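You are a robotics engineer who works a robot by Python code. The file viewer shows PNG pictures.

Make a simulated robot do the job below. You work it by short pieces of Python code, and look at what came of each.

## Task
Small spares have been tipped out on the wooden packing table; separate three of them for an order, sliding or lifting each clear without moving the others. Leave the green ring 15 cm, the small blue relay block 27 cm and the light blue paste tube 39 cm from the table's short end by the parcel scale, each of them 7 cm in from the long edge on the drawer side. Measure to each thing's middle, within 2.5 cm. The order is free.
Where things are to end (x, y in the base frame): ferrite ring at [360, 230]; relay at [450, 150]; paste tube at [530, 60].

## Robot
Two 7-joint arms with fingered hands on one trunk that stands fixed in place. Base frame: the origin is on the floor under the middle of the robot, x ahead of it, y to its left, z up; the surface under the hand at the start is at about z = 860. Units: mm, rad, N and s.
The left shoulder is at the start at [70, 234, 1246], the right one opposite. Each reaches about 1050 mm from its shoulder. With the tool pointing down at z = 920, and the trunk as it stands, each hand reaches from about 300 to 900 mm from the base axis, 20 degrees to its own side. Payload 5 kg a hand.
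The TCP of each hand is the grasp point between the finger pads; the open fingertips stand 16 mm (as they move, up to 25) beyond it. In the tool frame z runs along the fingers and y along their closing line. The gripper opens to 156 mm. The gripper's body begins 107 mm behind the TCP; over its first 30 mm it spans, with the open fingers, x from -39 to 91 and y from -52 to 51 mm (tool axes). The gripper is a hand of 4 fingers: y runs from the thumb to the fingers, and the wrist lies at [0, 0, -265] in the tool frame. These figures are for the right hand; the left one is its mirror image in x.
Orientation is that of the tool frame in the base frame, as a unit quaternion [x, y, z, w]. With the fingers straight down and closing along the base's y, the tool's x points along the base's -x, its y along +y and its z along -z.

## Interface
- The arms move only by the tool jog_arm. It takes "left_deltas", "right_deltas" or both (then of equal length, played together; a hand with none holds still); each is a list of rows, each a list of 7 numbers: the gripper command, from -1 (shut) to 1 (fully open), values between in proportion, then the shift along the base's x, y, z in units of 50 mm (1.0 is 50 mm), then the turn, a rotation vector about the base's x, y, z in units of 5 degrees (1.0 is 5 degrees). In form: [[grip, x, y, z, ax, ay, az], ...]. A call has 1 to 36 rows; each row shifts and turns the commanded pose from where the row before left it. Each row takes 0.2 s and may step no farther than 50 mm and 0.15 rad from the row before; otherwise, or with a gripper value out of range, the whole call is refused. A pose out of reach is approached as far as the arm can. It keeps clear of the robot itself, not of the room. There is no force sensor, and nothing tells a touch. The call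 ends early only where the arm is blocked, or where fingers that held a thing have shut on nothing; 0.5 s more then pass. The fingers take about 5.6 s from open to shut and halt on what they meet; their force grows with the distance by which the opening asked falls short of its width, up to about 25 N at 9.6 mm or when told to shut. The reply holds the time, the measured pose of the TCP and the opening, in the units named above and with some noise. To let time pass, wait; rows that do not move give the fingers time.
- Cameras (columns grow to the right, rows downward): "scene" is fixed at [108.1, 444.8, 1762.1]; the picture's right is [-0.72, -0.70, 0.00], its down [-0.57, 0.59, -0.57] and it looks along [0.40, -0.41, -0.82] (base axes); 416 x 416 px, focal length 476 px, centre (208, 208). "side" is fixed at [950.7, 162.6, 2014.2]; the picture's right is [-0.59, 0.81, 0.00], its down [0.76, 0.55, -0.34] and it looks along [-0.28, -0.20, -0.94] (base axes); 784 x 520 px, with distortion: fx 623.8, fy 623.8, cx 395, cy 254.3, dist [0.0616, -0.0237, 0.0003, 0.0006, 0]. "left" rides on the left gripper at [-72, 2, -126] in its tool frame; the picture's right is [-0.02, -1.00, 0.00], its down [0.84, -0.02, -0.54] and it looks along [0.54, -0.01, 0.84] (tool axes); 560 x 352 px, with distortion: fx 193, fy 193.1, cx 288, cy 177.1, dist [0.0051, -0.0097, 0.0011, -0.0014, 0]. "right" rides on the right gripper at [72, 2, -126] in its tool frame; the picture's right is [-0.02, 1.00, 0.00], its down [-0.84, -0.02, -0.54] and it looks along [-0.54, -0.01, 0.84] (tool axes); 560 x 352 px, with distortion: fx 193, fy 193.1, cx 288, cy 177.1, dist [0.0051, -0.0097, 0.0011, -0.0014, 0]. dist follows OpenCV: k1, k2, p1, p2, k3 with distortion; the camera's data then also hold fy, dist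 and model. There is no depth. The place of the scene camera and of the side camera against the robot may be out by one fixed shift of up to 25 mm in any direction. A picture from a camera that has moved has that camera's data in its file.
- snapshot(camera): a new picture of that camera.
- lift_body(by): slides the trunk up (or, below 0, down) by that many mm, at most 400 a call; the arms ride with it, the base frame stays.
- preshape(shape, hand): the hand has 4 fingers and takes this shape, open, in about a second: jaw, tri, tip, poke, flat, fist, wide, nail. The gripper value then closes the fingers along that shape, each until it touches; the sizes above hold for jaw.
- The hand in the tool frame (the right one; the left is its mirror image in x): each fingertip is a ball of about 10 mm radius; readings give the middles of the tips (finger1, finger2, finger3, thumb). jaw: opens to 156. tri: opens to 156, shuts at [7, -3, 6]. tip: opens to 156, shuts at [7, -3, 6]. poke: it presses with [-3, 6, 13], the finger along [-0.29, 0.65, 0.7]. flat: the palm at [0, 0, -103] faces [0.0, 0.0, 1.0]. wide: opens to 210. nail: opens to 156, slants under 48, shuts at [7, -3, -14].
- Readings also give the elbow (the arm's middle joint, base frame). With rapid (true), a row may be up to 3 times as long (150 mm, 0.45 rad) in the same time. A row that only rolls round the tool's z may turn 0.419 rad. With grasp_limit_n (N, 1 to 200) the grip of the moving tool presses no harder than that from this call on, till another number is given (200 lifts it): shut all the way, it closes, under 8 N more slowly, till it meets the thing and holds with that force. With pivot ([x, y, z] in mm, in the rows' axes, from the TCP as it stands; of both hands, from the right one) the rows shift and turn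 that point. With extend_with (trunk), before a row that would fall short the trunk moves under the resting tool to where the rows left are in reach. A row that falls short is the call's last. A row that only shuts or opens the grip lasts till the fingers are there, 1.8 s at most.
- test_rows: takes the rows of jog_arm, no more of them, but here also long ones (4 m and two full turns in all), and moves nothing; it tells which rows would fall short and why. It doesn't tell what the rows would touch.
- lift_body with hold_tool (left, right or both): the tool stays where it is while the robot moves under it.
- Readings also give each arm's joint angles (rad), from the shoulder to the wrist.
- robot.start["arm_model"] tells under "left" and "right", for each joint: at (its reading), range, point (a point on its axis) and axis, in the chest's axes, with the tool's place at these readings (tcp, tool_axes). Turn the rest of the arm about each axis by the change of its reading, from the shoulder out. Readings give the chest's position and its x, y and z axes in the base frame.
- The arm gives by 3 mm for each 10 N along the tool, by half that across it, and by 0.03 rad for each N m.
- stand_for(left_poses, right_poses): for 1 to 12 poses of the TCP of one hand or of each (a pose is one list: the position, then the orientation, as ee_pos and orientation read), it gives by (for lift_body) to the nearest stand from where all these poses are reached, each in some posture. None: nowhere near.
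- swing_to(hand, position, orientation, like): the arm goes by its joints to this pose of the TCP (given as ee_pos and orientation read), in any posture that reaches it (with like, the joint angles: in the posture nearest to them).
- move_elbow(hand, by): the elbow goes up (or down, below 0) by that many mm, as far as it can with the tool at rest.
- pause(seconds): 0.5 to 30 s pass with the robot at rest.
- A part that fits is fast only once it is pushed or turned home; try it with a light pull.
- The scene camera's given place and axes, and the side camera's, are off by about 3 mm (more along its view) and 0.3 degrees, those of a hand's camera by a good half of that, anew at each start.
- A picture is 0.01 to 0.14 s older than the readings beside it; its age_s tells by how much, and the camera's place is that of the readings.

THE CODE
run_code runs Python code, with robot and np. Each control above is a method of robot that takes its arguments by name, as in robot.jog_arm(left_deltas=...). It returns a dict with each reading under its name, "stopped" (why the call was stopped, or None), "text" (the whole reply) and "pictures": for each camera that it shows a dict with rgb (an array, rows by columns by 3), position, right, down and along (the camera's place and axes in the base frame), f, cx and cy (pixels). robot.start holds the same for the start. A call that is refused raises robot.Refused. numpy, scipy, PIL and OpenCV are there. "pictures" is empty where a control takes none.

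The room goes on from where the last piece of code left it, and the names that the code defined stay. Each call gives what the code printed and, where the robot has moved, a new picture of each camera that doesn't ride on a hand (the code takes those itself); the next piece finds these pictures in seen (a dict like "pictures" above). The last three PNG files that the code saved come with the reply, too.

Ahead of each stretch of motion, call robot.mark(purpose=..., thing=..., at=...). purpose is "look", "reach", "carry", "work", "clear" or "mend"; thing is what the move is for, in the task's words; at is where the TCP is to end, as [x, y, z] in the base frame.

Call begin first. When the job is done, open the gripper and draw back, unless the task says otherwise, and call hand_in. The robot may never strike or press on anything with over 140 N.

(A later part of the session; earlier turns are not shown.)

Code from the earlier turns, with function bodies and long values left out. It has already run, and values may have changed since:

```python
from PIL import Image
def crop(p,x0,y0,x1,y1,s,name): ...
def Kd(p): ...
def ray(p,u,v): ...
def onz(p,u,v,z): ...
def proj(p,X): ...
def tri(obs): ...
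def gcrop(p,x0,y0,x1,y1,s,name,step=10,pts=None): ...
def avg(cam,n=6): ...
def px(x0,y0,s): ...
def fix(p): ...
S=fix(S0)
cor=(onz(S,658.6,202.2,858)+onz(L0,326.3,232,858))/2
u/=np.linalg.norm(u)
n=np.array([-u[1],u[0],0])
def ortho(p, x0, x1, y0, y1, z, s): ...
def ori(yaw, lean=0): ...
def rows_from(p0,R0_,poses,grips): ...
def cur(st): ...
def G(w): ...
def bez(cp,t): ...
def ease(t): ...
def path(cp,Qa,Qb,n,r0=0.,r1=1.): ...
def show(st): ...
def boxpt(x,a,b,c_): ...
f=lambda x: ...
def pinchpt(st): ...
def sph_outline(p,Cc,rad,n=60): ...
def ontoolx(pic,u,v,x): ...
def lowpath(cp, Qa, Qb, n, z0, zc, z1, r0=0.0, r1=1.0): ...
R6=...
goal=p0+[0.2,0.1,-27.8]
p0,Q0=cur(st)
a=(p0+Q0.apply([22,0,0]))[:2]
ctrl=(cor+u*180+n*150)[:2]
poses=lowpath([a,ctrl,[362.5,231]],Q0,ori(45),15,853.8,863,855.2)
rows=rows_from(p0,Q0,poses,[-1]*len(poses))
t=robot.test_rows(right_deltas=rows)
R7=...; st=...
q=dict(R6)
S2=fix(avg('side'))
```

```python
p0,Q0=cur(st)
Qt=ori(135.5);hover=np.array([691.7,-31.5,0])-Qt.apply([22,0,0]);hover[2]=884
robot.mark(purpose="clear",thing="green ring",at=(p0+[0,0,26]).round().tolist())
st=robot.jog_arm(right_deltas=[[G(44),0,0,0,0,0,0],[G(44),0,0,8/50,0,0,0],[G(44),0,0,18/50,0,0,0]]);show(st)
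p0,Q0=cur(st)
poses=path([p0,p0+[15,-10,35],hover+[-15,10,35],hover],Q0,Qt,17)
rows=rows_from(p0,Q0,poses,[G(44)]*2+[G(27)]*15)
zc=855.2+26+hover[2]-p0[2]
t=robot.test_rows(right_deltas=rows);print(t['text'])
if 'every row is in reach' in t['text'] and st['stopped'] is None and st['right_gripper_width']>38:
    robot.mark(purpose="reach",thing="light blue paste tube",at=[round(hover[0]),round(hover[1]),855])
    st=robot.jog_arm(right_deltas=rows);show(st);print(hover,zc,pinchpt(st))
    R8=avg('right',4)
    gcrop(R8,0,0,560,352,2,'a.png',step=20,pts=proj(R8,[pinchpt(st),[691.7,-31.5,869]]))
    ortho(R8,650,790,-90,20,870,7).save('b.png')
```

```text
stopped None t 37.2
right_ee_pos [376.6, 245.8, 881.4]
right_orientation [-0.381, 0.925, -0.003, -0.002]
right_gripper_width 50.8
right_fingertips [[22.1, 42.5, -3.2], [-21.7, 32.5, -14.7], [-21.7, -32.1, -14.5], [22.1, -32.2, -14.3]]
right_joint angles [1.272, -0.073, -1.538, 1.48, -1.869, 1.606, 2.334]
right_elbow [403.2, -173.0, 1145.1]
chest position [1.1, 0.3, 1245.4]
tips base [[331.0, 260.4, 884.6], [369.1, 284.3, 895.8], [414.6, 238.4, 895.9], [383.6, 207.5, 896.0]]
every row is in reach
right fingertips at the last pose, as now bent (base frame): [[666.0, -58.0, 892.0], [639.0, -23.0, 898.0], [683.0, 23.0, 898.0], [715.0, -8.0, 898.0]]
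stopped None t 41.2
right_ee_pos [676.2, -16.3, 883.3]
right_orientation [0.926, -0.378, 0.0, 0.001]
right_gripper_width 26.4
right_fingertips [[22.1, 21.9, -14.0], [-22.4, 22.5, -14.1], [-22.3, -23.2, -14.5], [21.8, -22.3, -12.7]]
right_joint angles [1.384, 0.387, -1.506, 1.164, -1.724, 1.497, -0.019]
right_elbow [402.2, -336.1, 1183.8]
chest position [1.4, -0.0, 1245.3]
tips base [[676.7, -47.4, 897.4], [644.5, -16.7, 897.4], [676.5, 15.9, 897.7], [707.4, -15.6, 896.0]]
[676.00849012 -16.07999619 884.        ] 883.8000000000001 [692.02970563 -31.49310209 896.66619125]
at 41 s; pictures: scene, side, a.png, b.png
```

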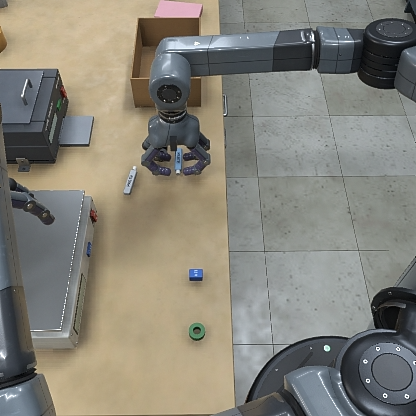

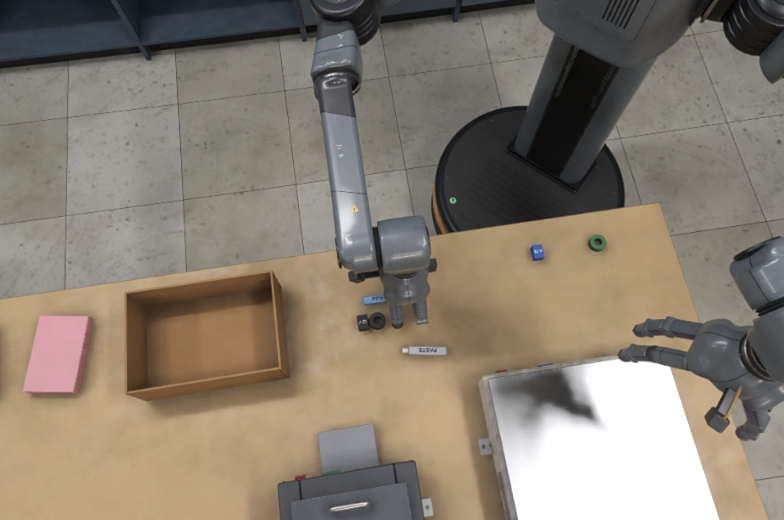

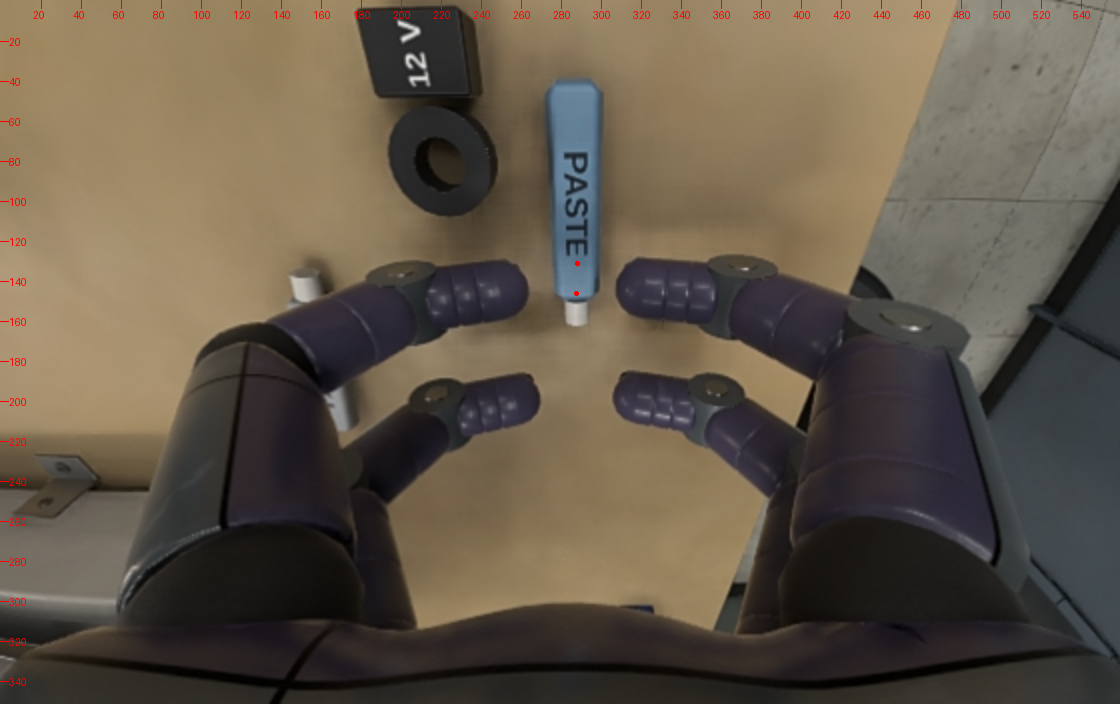

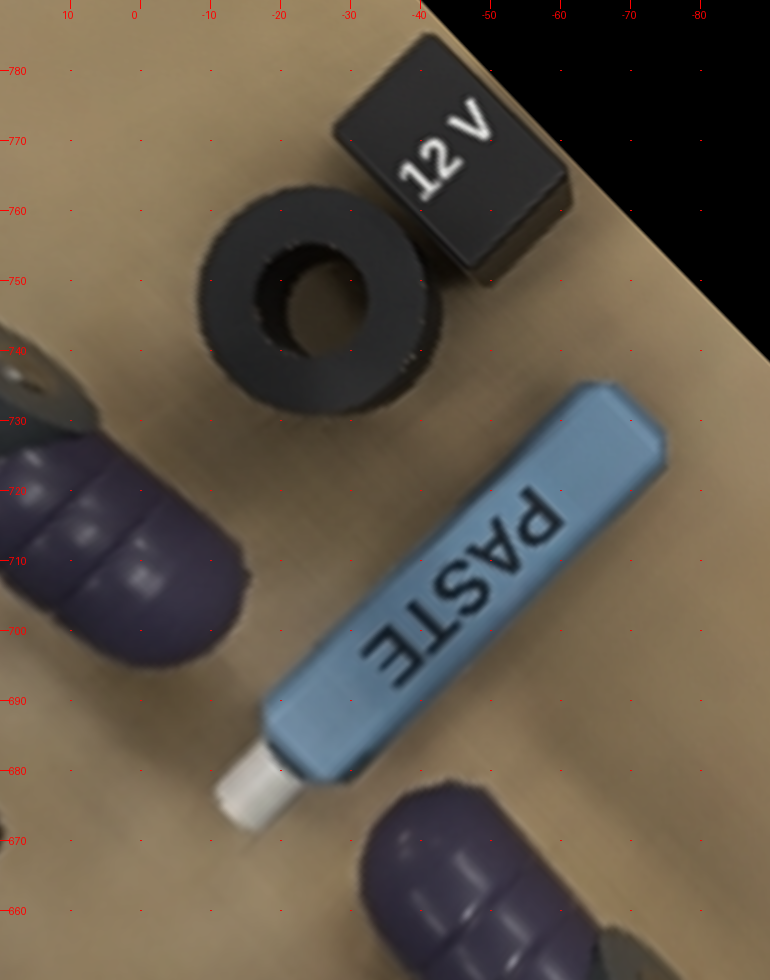

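```python
p0,Q0=cur(st)
goal=p0+[0,0,-30]
poses=path([p0,goal],Q0,Q0,4)
st=robot.jog_arm(right_deltas=rows_from(p0,Q0,poses,[G(27)]*4));show(st);print(goal,pinchpt(st),st['chest axes'])
Ra=avg('right',2)
if st['stopped'] is None and st['right_ee_pos'][2]<857.5:
    st=robot.jog_arm(right_deltas=[[-1,0,0,0,0,0,0]],grasp_limit_n=5);show(st);print(pinchpt(st))
R9=avg('right',3)
gcrop(Ra,140,10,400,230,4,'a.png',pts=proj(Ra,[pinchpt(st)]))
gcrop(R9,140,10,400,230,4,'b.png',pts=proj(R9,[pinchpt(st)]))
```

```text
stopped None t 42.3
right_ee_pos [676.9, -15.2, 855.9]
right_orientation [0.926, -0.378, 0.0, 0.001]
right_gripper_width 26.5
right_fingertips [[22.1, 21.9, -14.0], [-22.4, 22.5, -14.1], [-22.3, -23.2, -14.5], [21.3, -23.5, -13.6]]
right_joint angles [1.351, 0.379, -1.522, 1.143, -1.742, 1.459, -0.024]
right_elbow [401.2, -335.8, 1171.9]
chest position [1.1, -0.0, 1245.4]
tips base [[677.4, -46.3, 870.0], [645.2, -15.6, 870.0], [677.2, 17.0, 870.3], [708.6, -13.3, 869.5]]
[676.2 -16.3 853.3] [692.97134394 -29.78871827 869.71489062] [[1.0, 0.0, 0.0], [0.0, 1.0, -0.0001], [0.0, 0.0001, 1.0]]
stopped None t 44.0
right_ee_pos [676.5, -15.2, 854.7]
right_orientation [0.926, -0.378, 0.001, 0.0]
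right_gripper_width 8.6
right_fingertips [[22.5, 16.8, -15.5], [-22.1, 8.5, -14.4], [-22.0, -8.1, -14.9], [22.1, -16.9, -14.8]]
right_joint angles [1.351, 0.379, -1.522, 1.143, -1.744, 1.457, -0.024]
right_elbow [401.2, -335.8, 1171.9]
chest position [1.0, 0.1, 1245.3]
tips base [[680.8, -42.9, 870.2], [654.7, -5.8, 869.1], [666.4, 6.0, 869.6], [704.1, -18.6, 869.6]]
[692.4365712  -30.75844915 869.89129219]
at 44 s; pictures: scene, side, a.png, b.png
```

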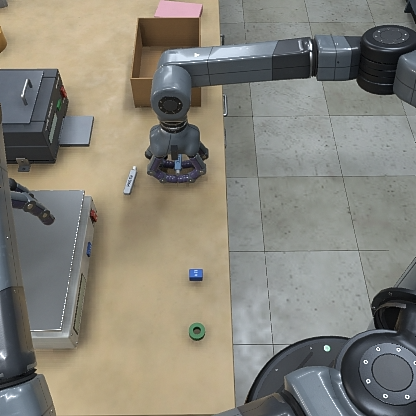

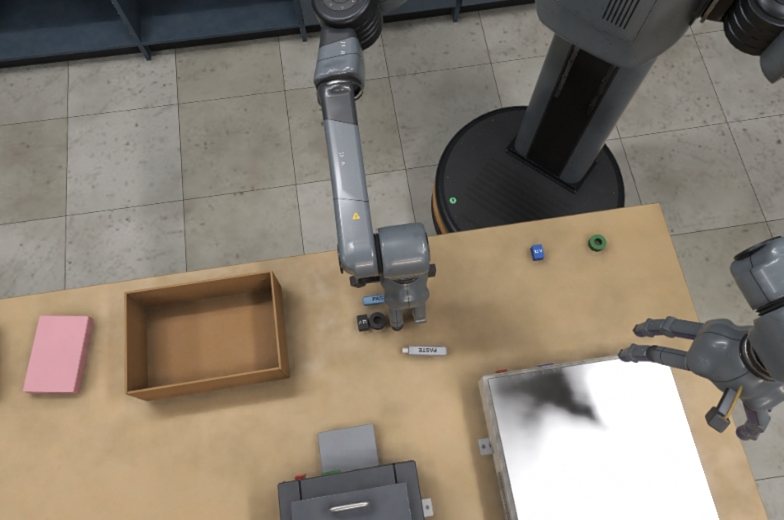

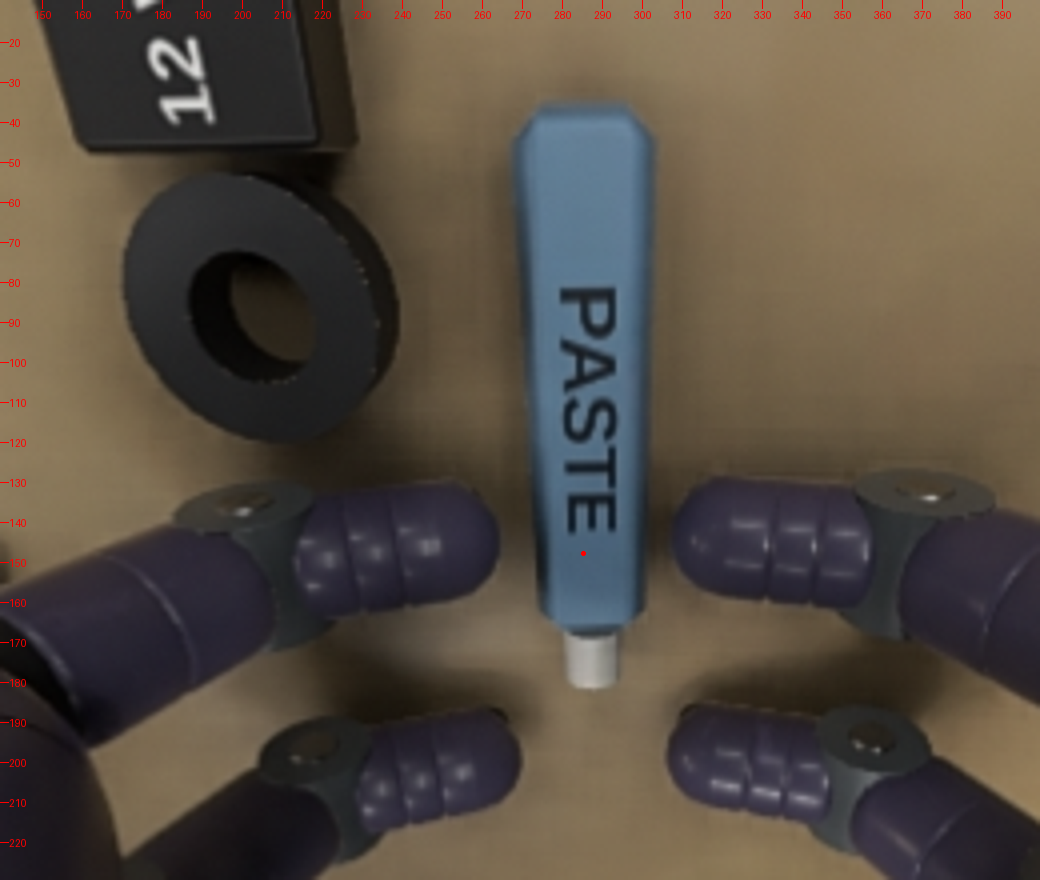

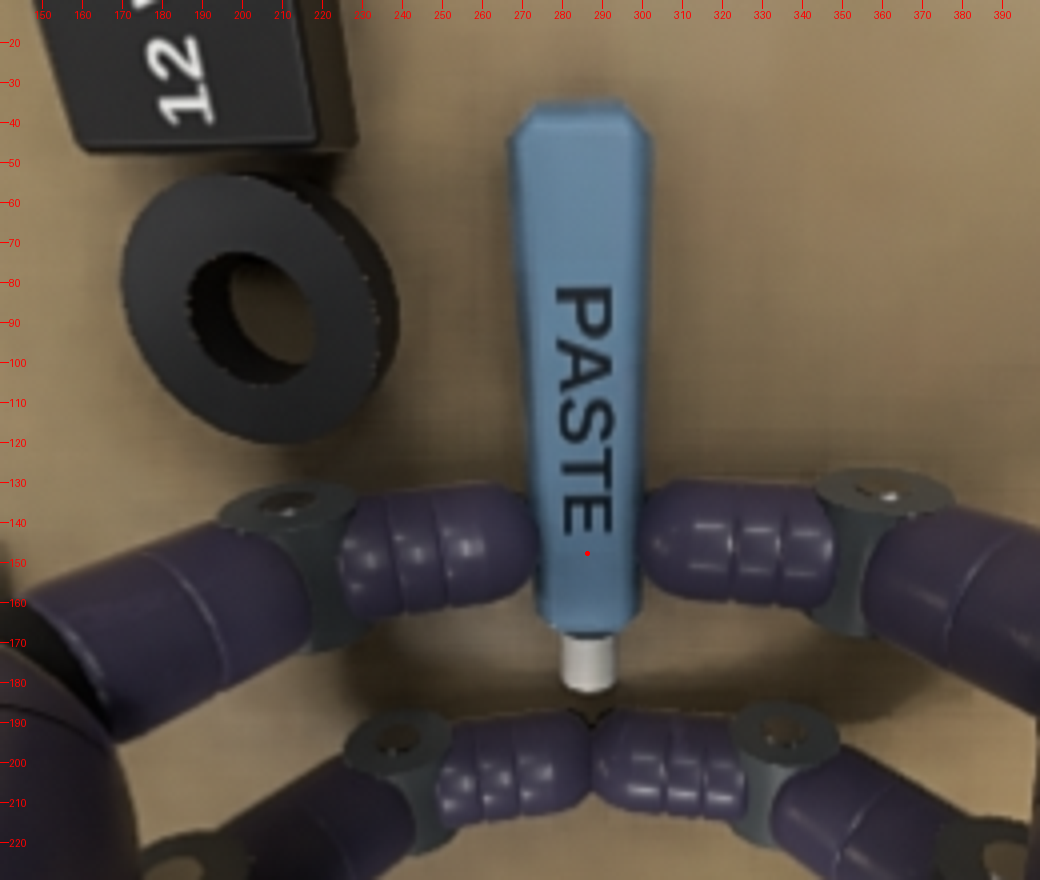

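```python
p0,Q0=cur(st);p0[2]=853.8
a=(p0+Q0.apply([22,0,0]))[:2]
b=np.array([532,61.5])-Q0.apply([15.5,0,0])[:2]
poses=lowpath([a,b],Q0,Q0,11,853.8,862.5,855.2)
rows=rows_from(p0,Q0,poses,[-1]*len(poses))
t=robot.test_rows(right_deltas=rows);print(t['text'])
if 'every row is in reach' in t['text']:
    robot.mark(purpose="carry",thing="light blue paste tube",at=poses[-1][0].round().tolist())
    st=robot.jog_arm(right_deltas=rows);show(st);print(poses[-1][0],pinchpt(st))
    R9=avg('right',3)
    gcrop(R9,0,0,560,352,2,'a.png',step=20,pts=proj(R9,[pinchpt(st),[532,61.5,869]]))
```

```text
every row is in reach
right fingertips at the last pose, as now bent (base frame): [[510.0, 60.0, 871.0], [484.0, 97.0, 871.0], [496.0, 108.0, 871.0], [533.0, 84.0, 870.0]]
stopped None t 47.1
right_ee_pos [505.1, 87.4, 855.8]
right_orientation [0.926, -0.378, 0.0, 0.001]
right_gripper_width 8.4
right_fingertips [[22.5, 16.8, -15.5], [-21.9, 7.1, -14.8], [-22.0, -8.1, -14.9], [22.4, -16.6, -14.3]]
right_joint angles [1.323, 0.347, -1.567, 1.574, -1.805, 1.492, 0.442]
right_elbow [401.2, -323.7, 1161.0]
chest position [1.4, 0.2, 1245.3]
tips base [[509.4, 59.7, 871.3], [484.5, 97.7, 870.6], [495.1, 108.6, 870.7], [532.7, 83.6, 870.1]]
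[505.21250778  87.74262641 855.2       ] [521.07810355  71.64556585 870.71712142]
at 47 s; pictures: scene, side, a.png
```

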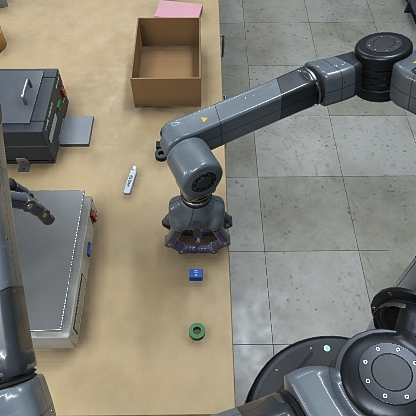

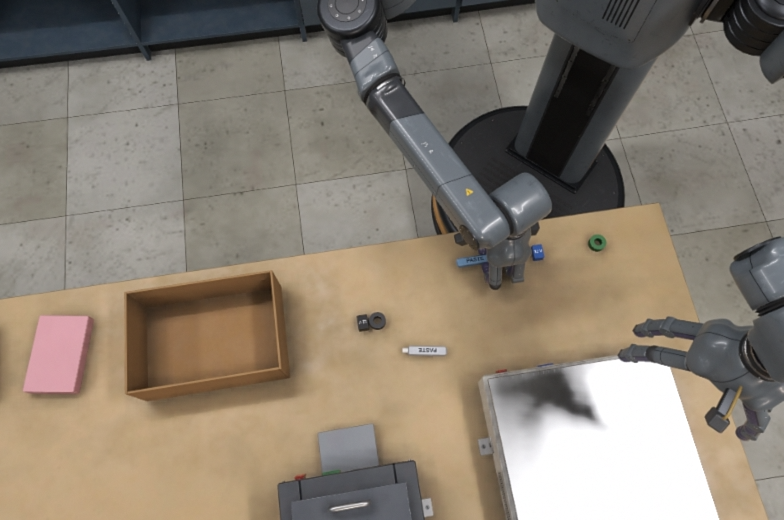

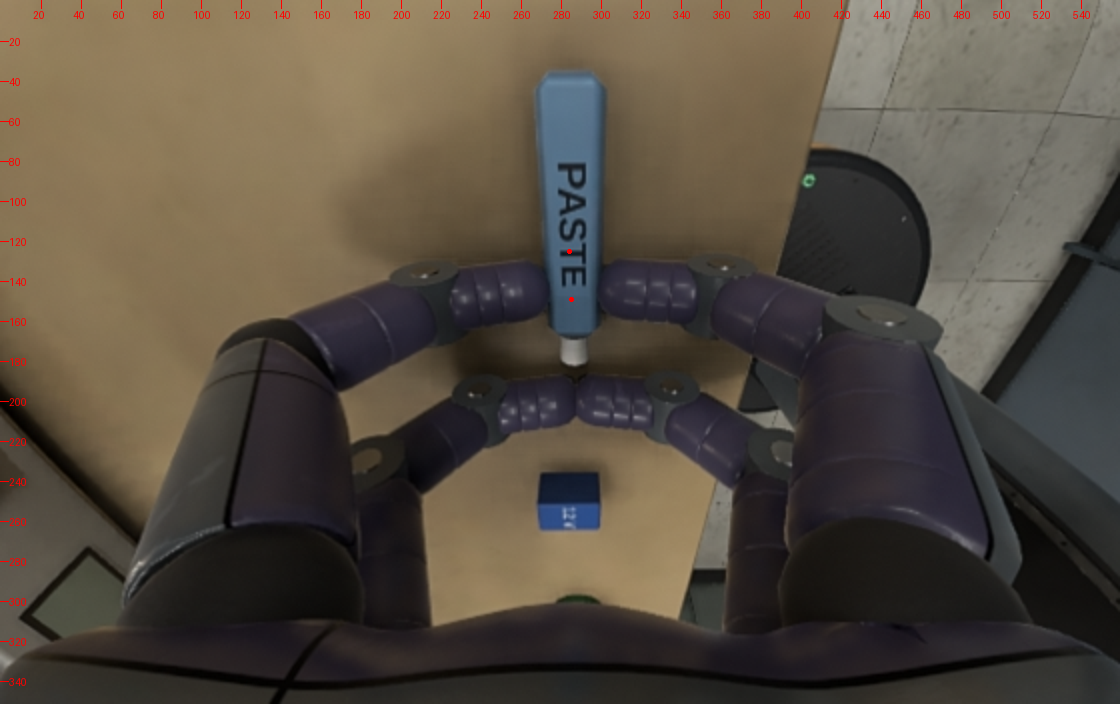

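```python
p0,Q0=cur(st)
end=np.array([500,-90,1060.]);p1=p0+[0,0,24]
poses=[(p0,Q0),(p0+[0,0,8],Q0),(p1,Q0)]
cp=[p1,p1+[0,0,130],end]
poses+=[(bez(cp,np.sin(t*np.pi/2)*0.5+0.5*ease(t)),Q0) for t in np.linspace(0,1,15)[1:]]
rows=rows_from(p0,Q0,poses,[G(30)]*3+[1]*14)
t=robot.test_rows(right_deltas=rows);print(t['text'])
if 'every row is in reach' in t['text']:
    robot.mark(purpose="clear",thing="light blue paste tube",at=end.tolist())
    st=robot.jog_arm(right_deltas=rows);show(st)
    S3=fix(avg('side'));C3=fix(avg('scene'))
    ortho(S3,330,580,15,265,871,4).save('a.png')
    ortho(C3,330,580,15,265,871,4).save('b.png')
    Image.fromarray(np.hstack([np.array(ortho(S,690,800,-80,130,871,4)),]) ).save('c1.png')
    Image.fromarray(np.vstack([np.array(ortho(S,690,800,-80,130,871,4)),np.array(ortho(S3,690,800,-80,130,871,4))])).save('c.png')
    import os;os.remove('c1.png')
```

```text
every row is in reach
right fingertips at the last pose, as now bent (base frame): [[504.0, -118.0, 1075.0], [480.0, -80.0, 1075.0], [490.0, -69.0, 1075.0], [528.0, -94.0, 1074.0]]
stopped None t 52.0
right_ee_pos [500.6, -90.4, 1059.4]
right_orientation [0.926, -0.378, 0.0, 0.0]
right_gripper_width 155.3
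right_fingertips [[22.2, 86.8, 6.2], [-22.0, 86.6, 5.7], [-21.5, -88.1, 6.8], [21.5, -87.4, 6.4]]
right_joint angles [1.511, 0.824, -1.325, 1.894, -1.545, 1.775, 0.272]
right_elbow [332.2, -469.1, 1238.4]
chest position [-0.4, -0.8, 1245.8]
tips base [[455.7, -167.9, 1053.2], [424.3, -136.9, 1053.7], [546.9, -12.4, 1052.6], [577.1, -43.0, 1053.0]]
at 52 s; pictures: scene, side, a.png, b.png, c.png
```

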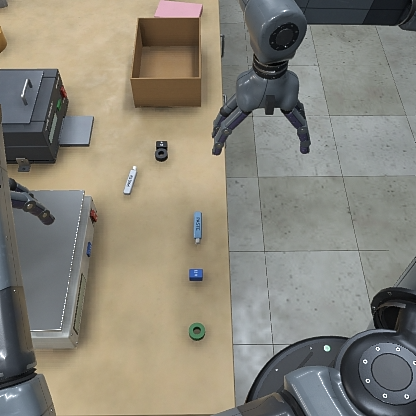

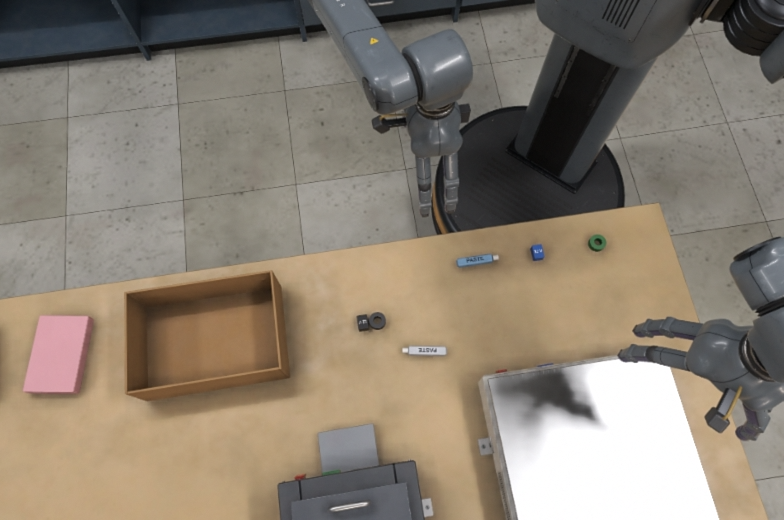

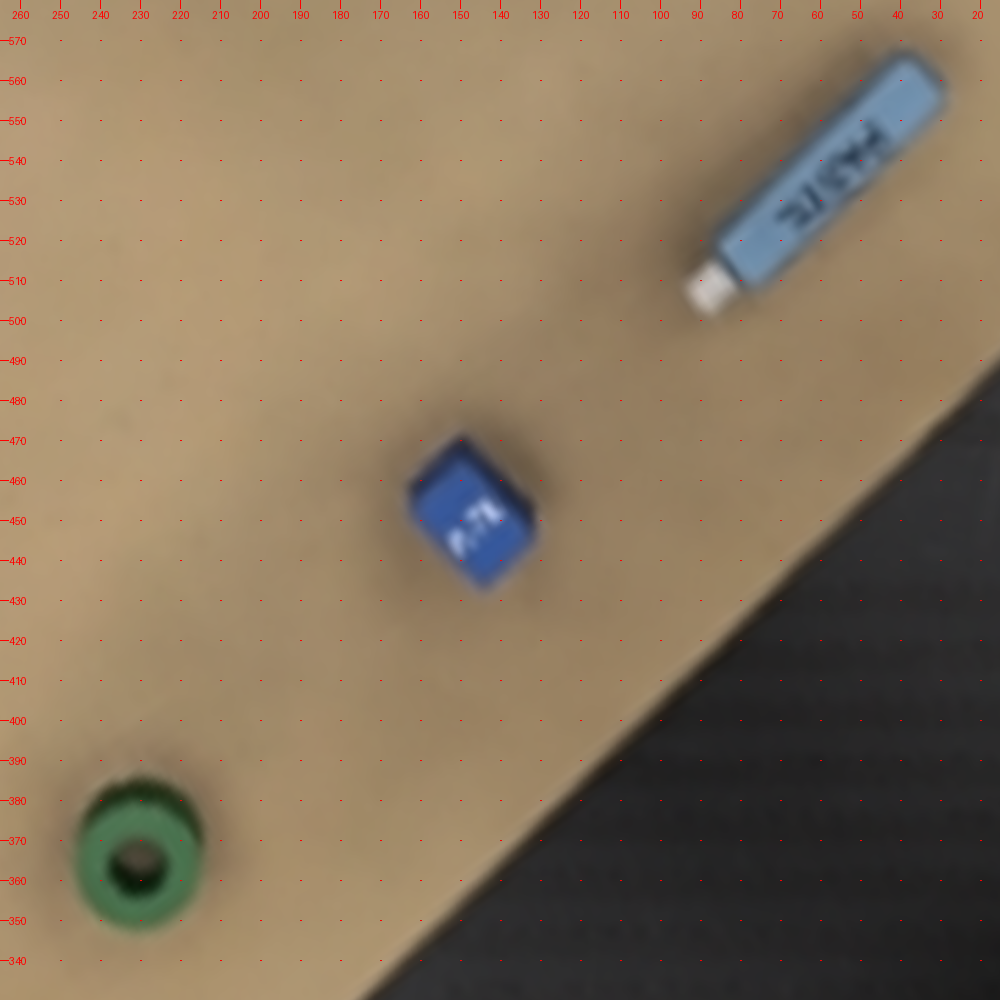

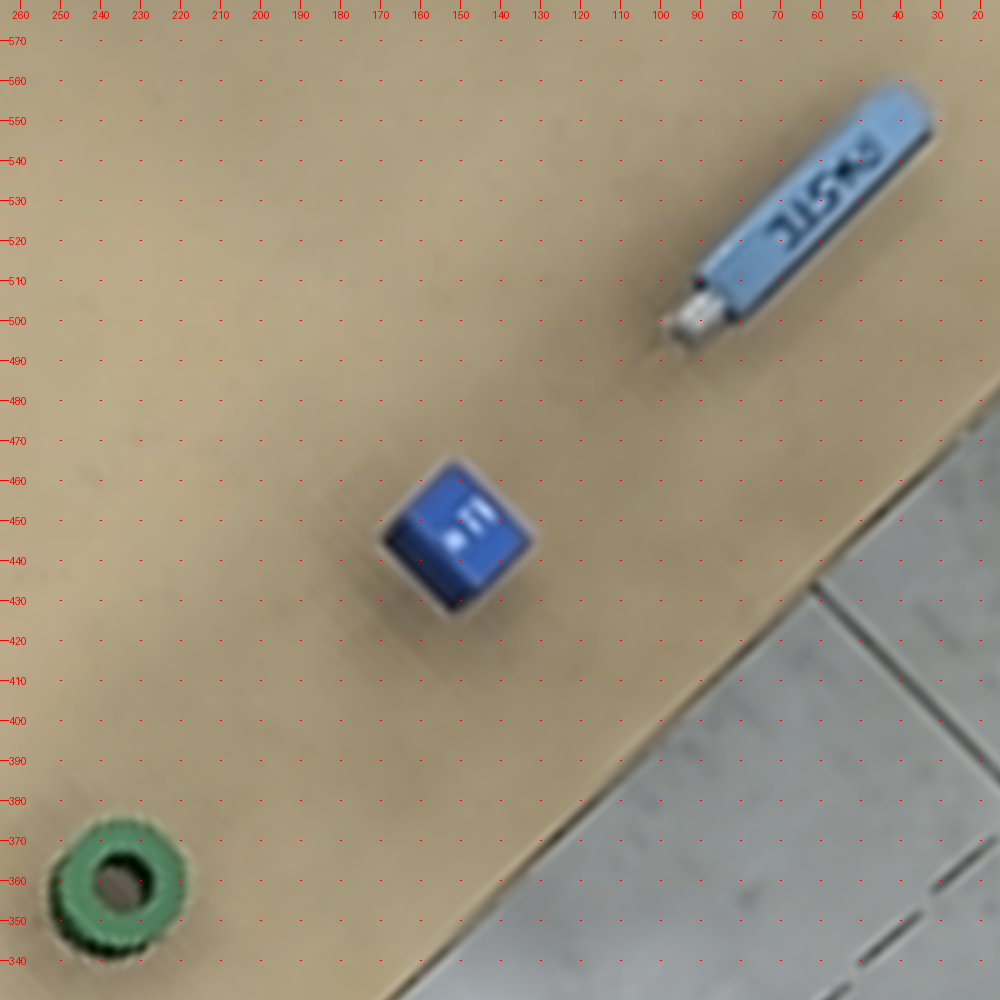

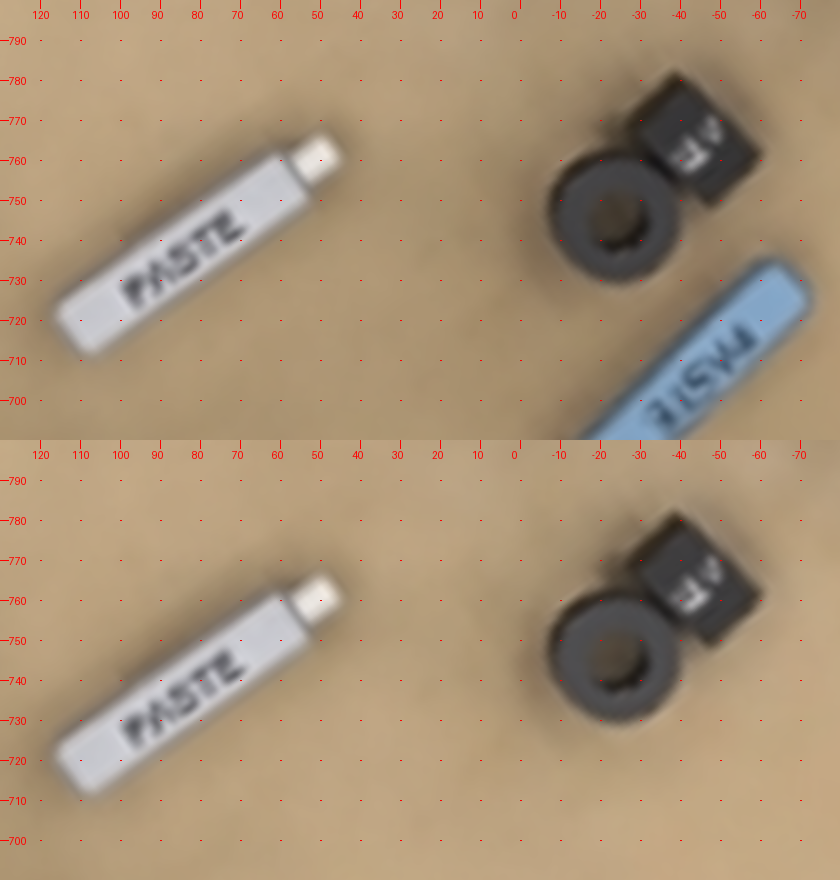

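Request:
hand_in()

```text
Handed in.
```

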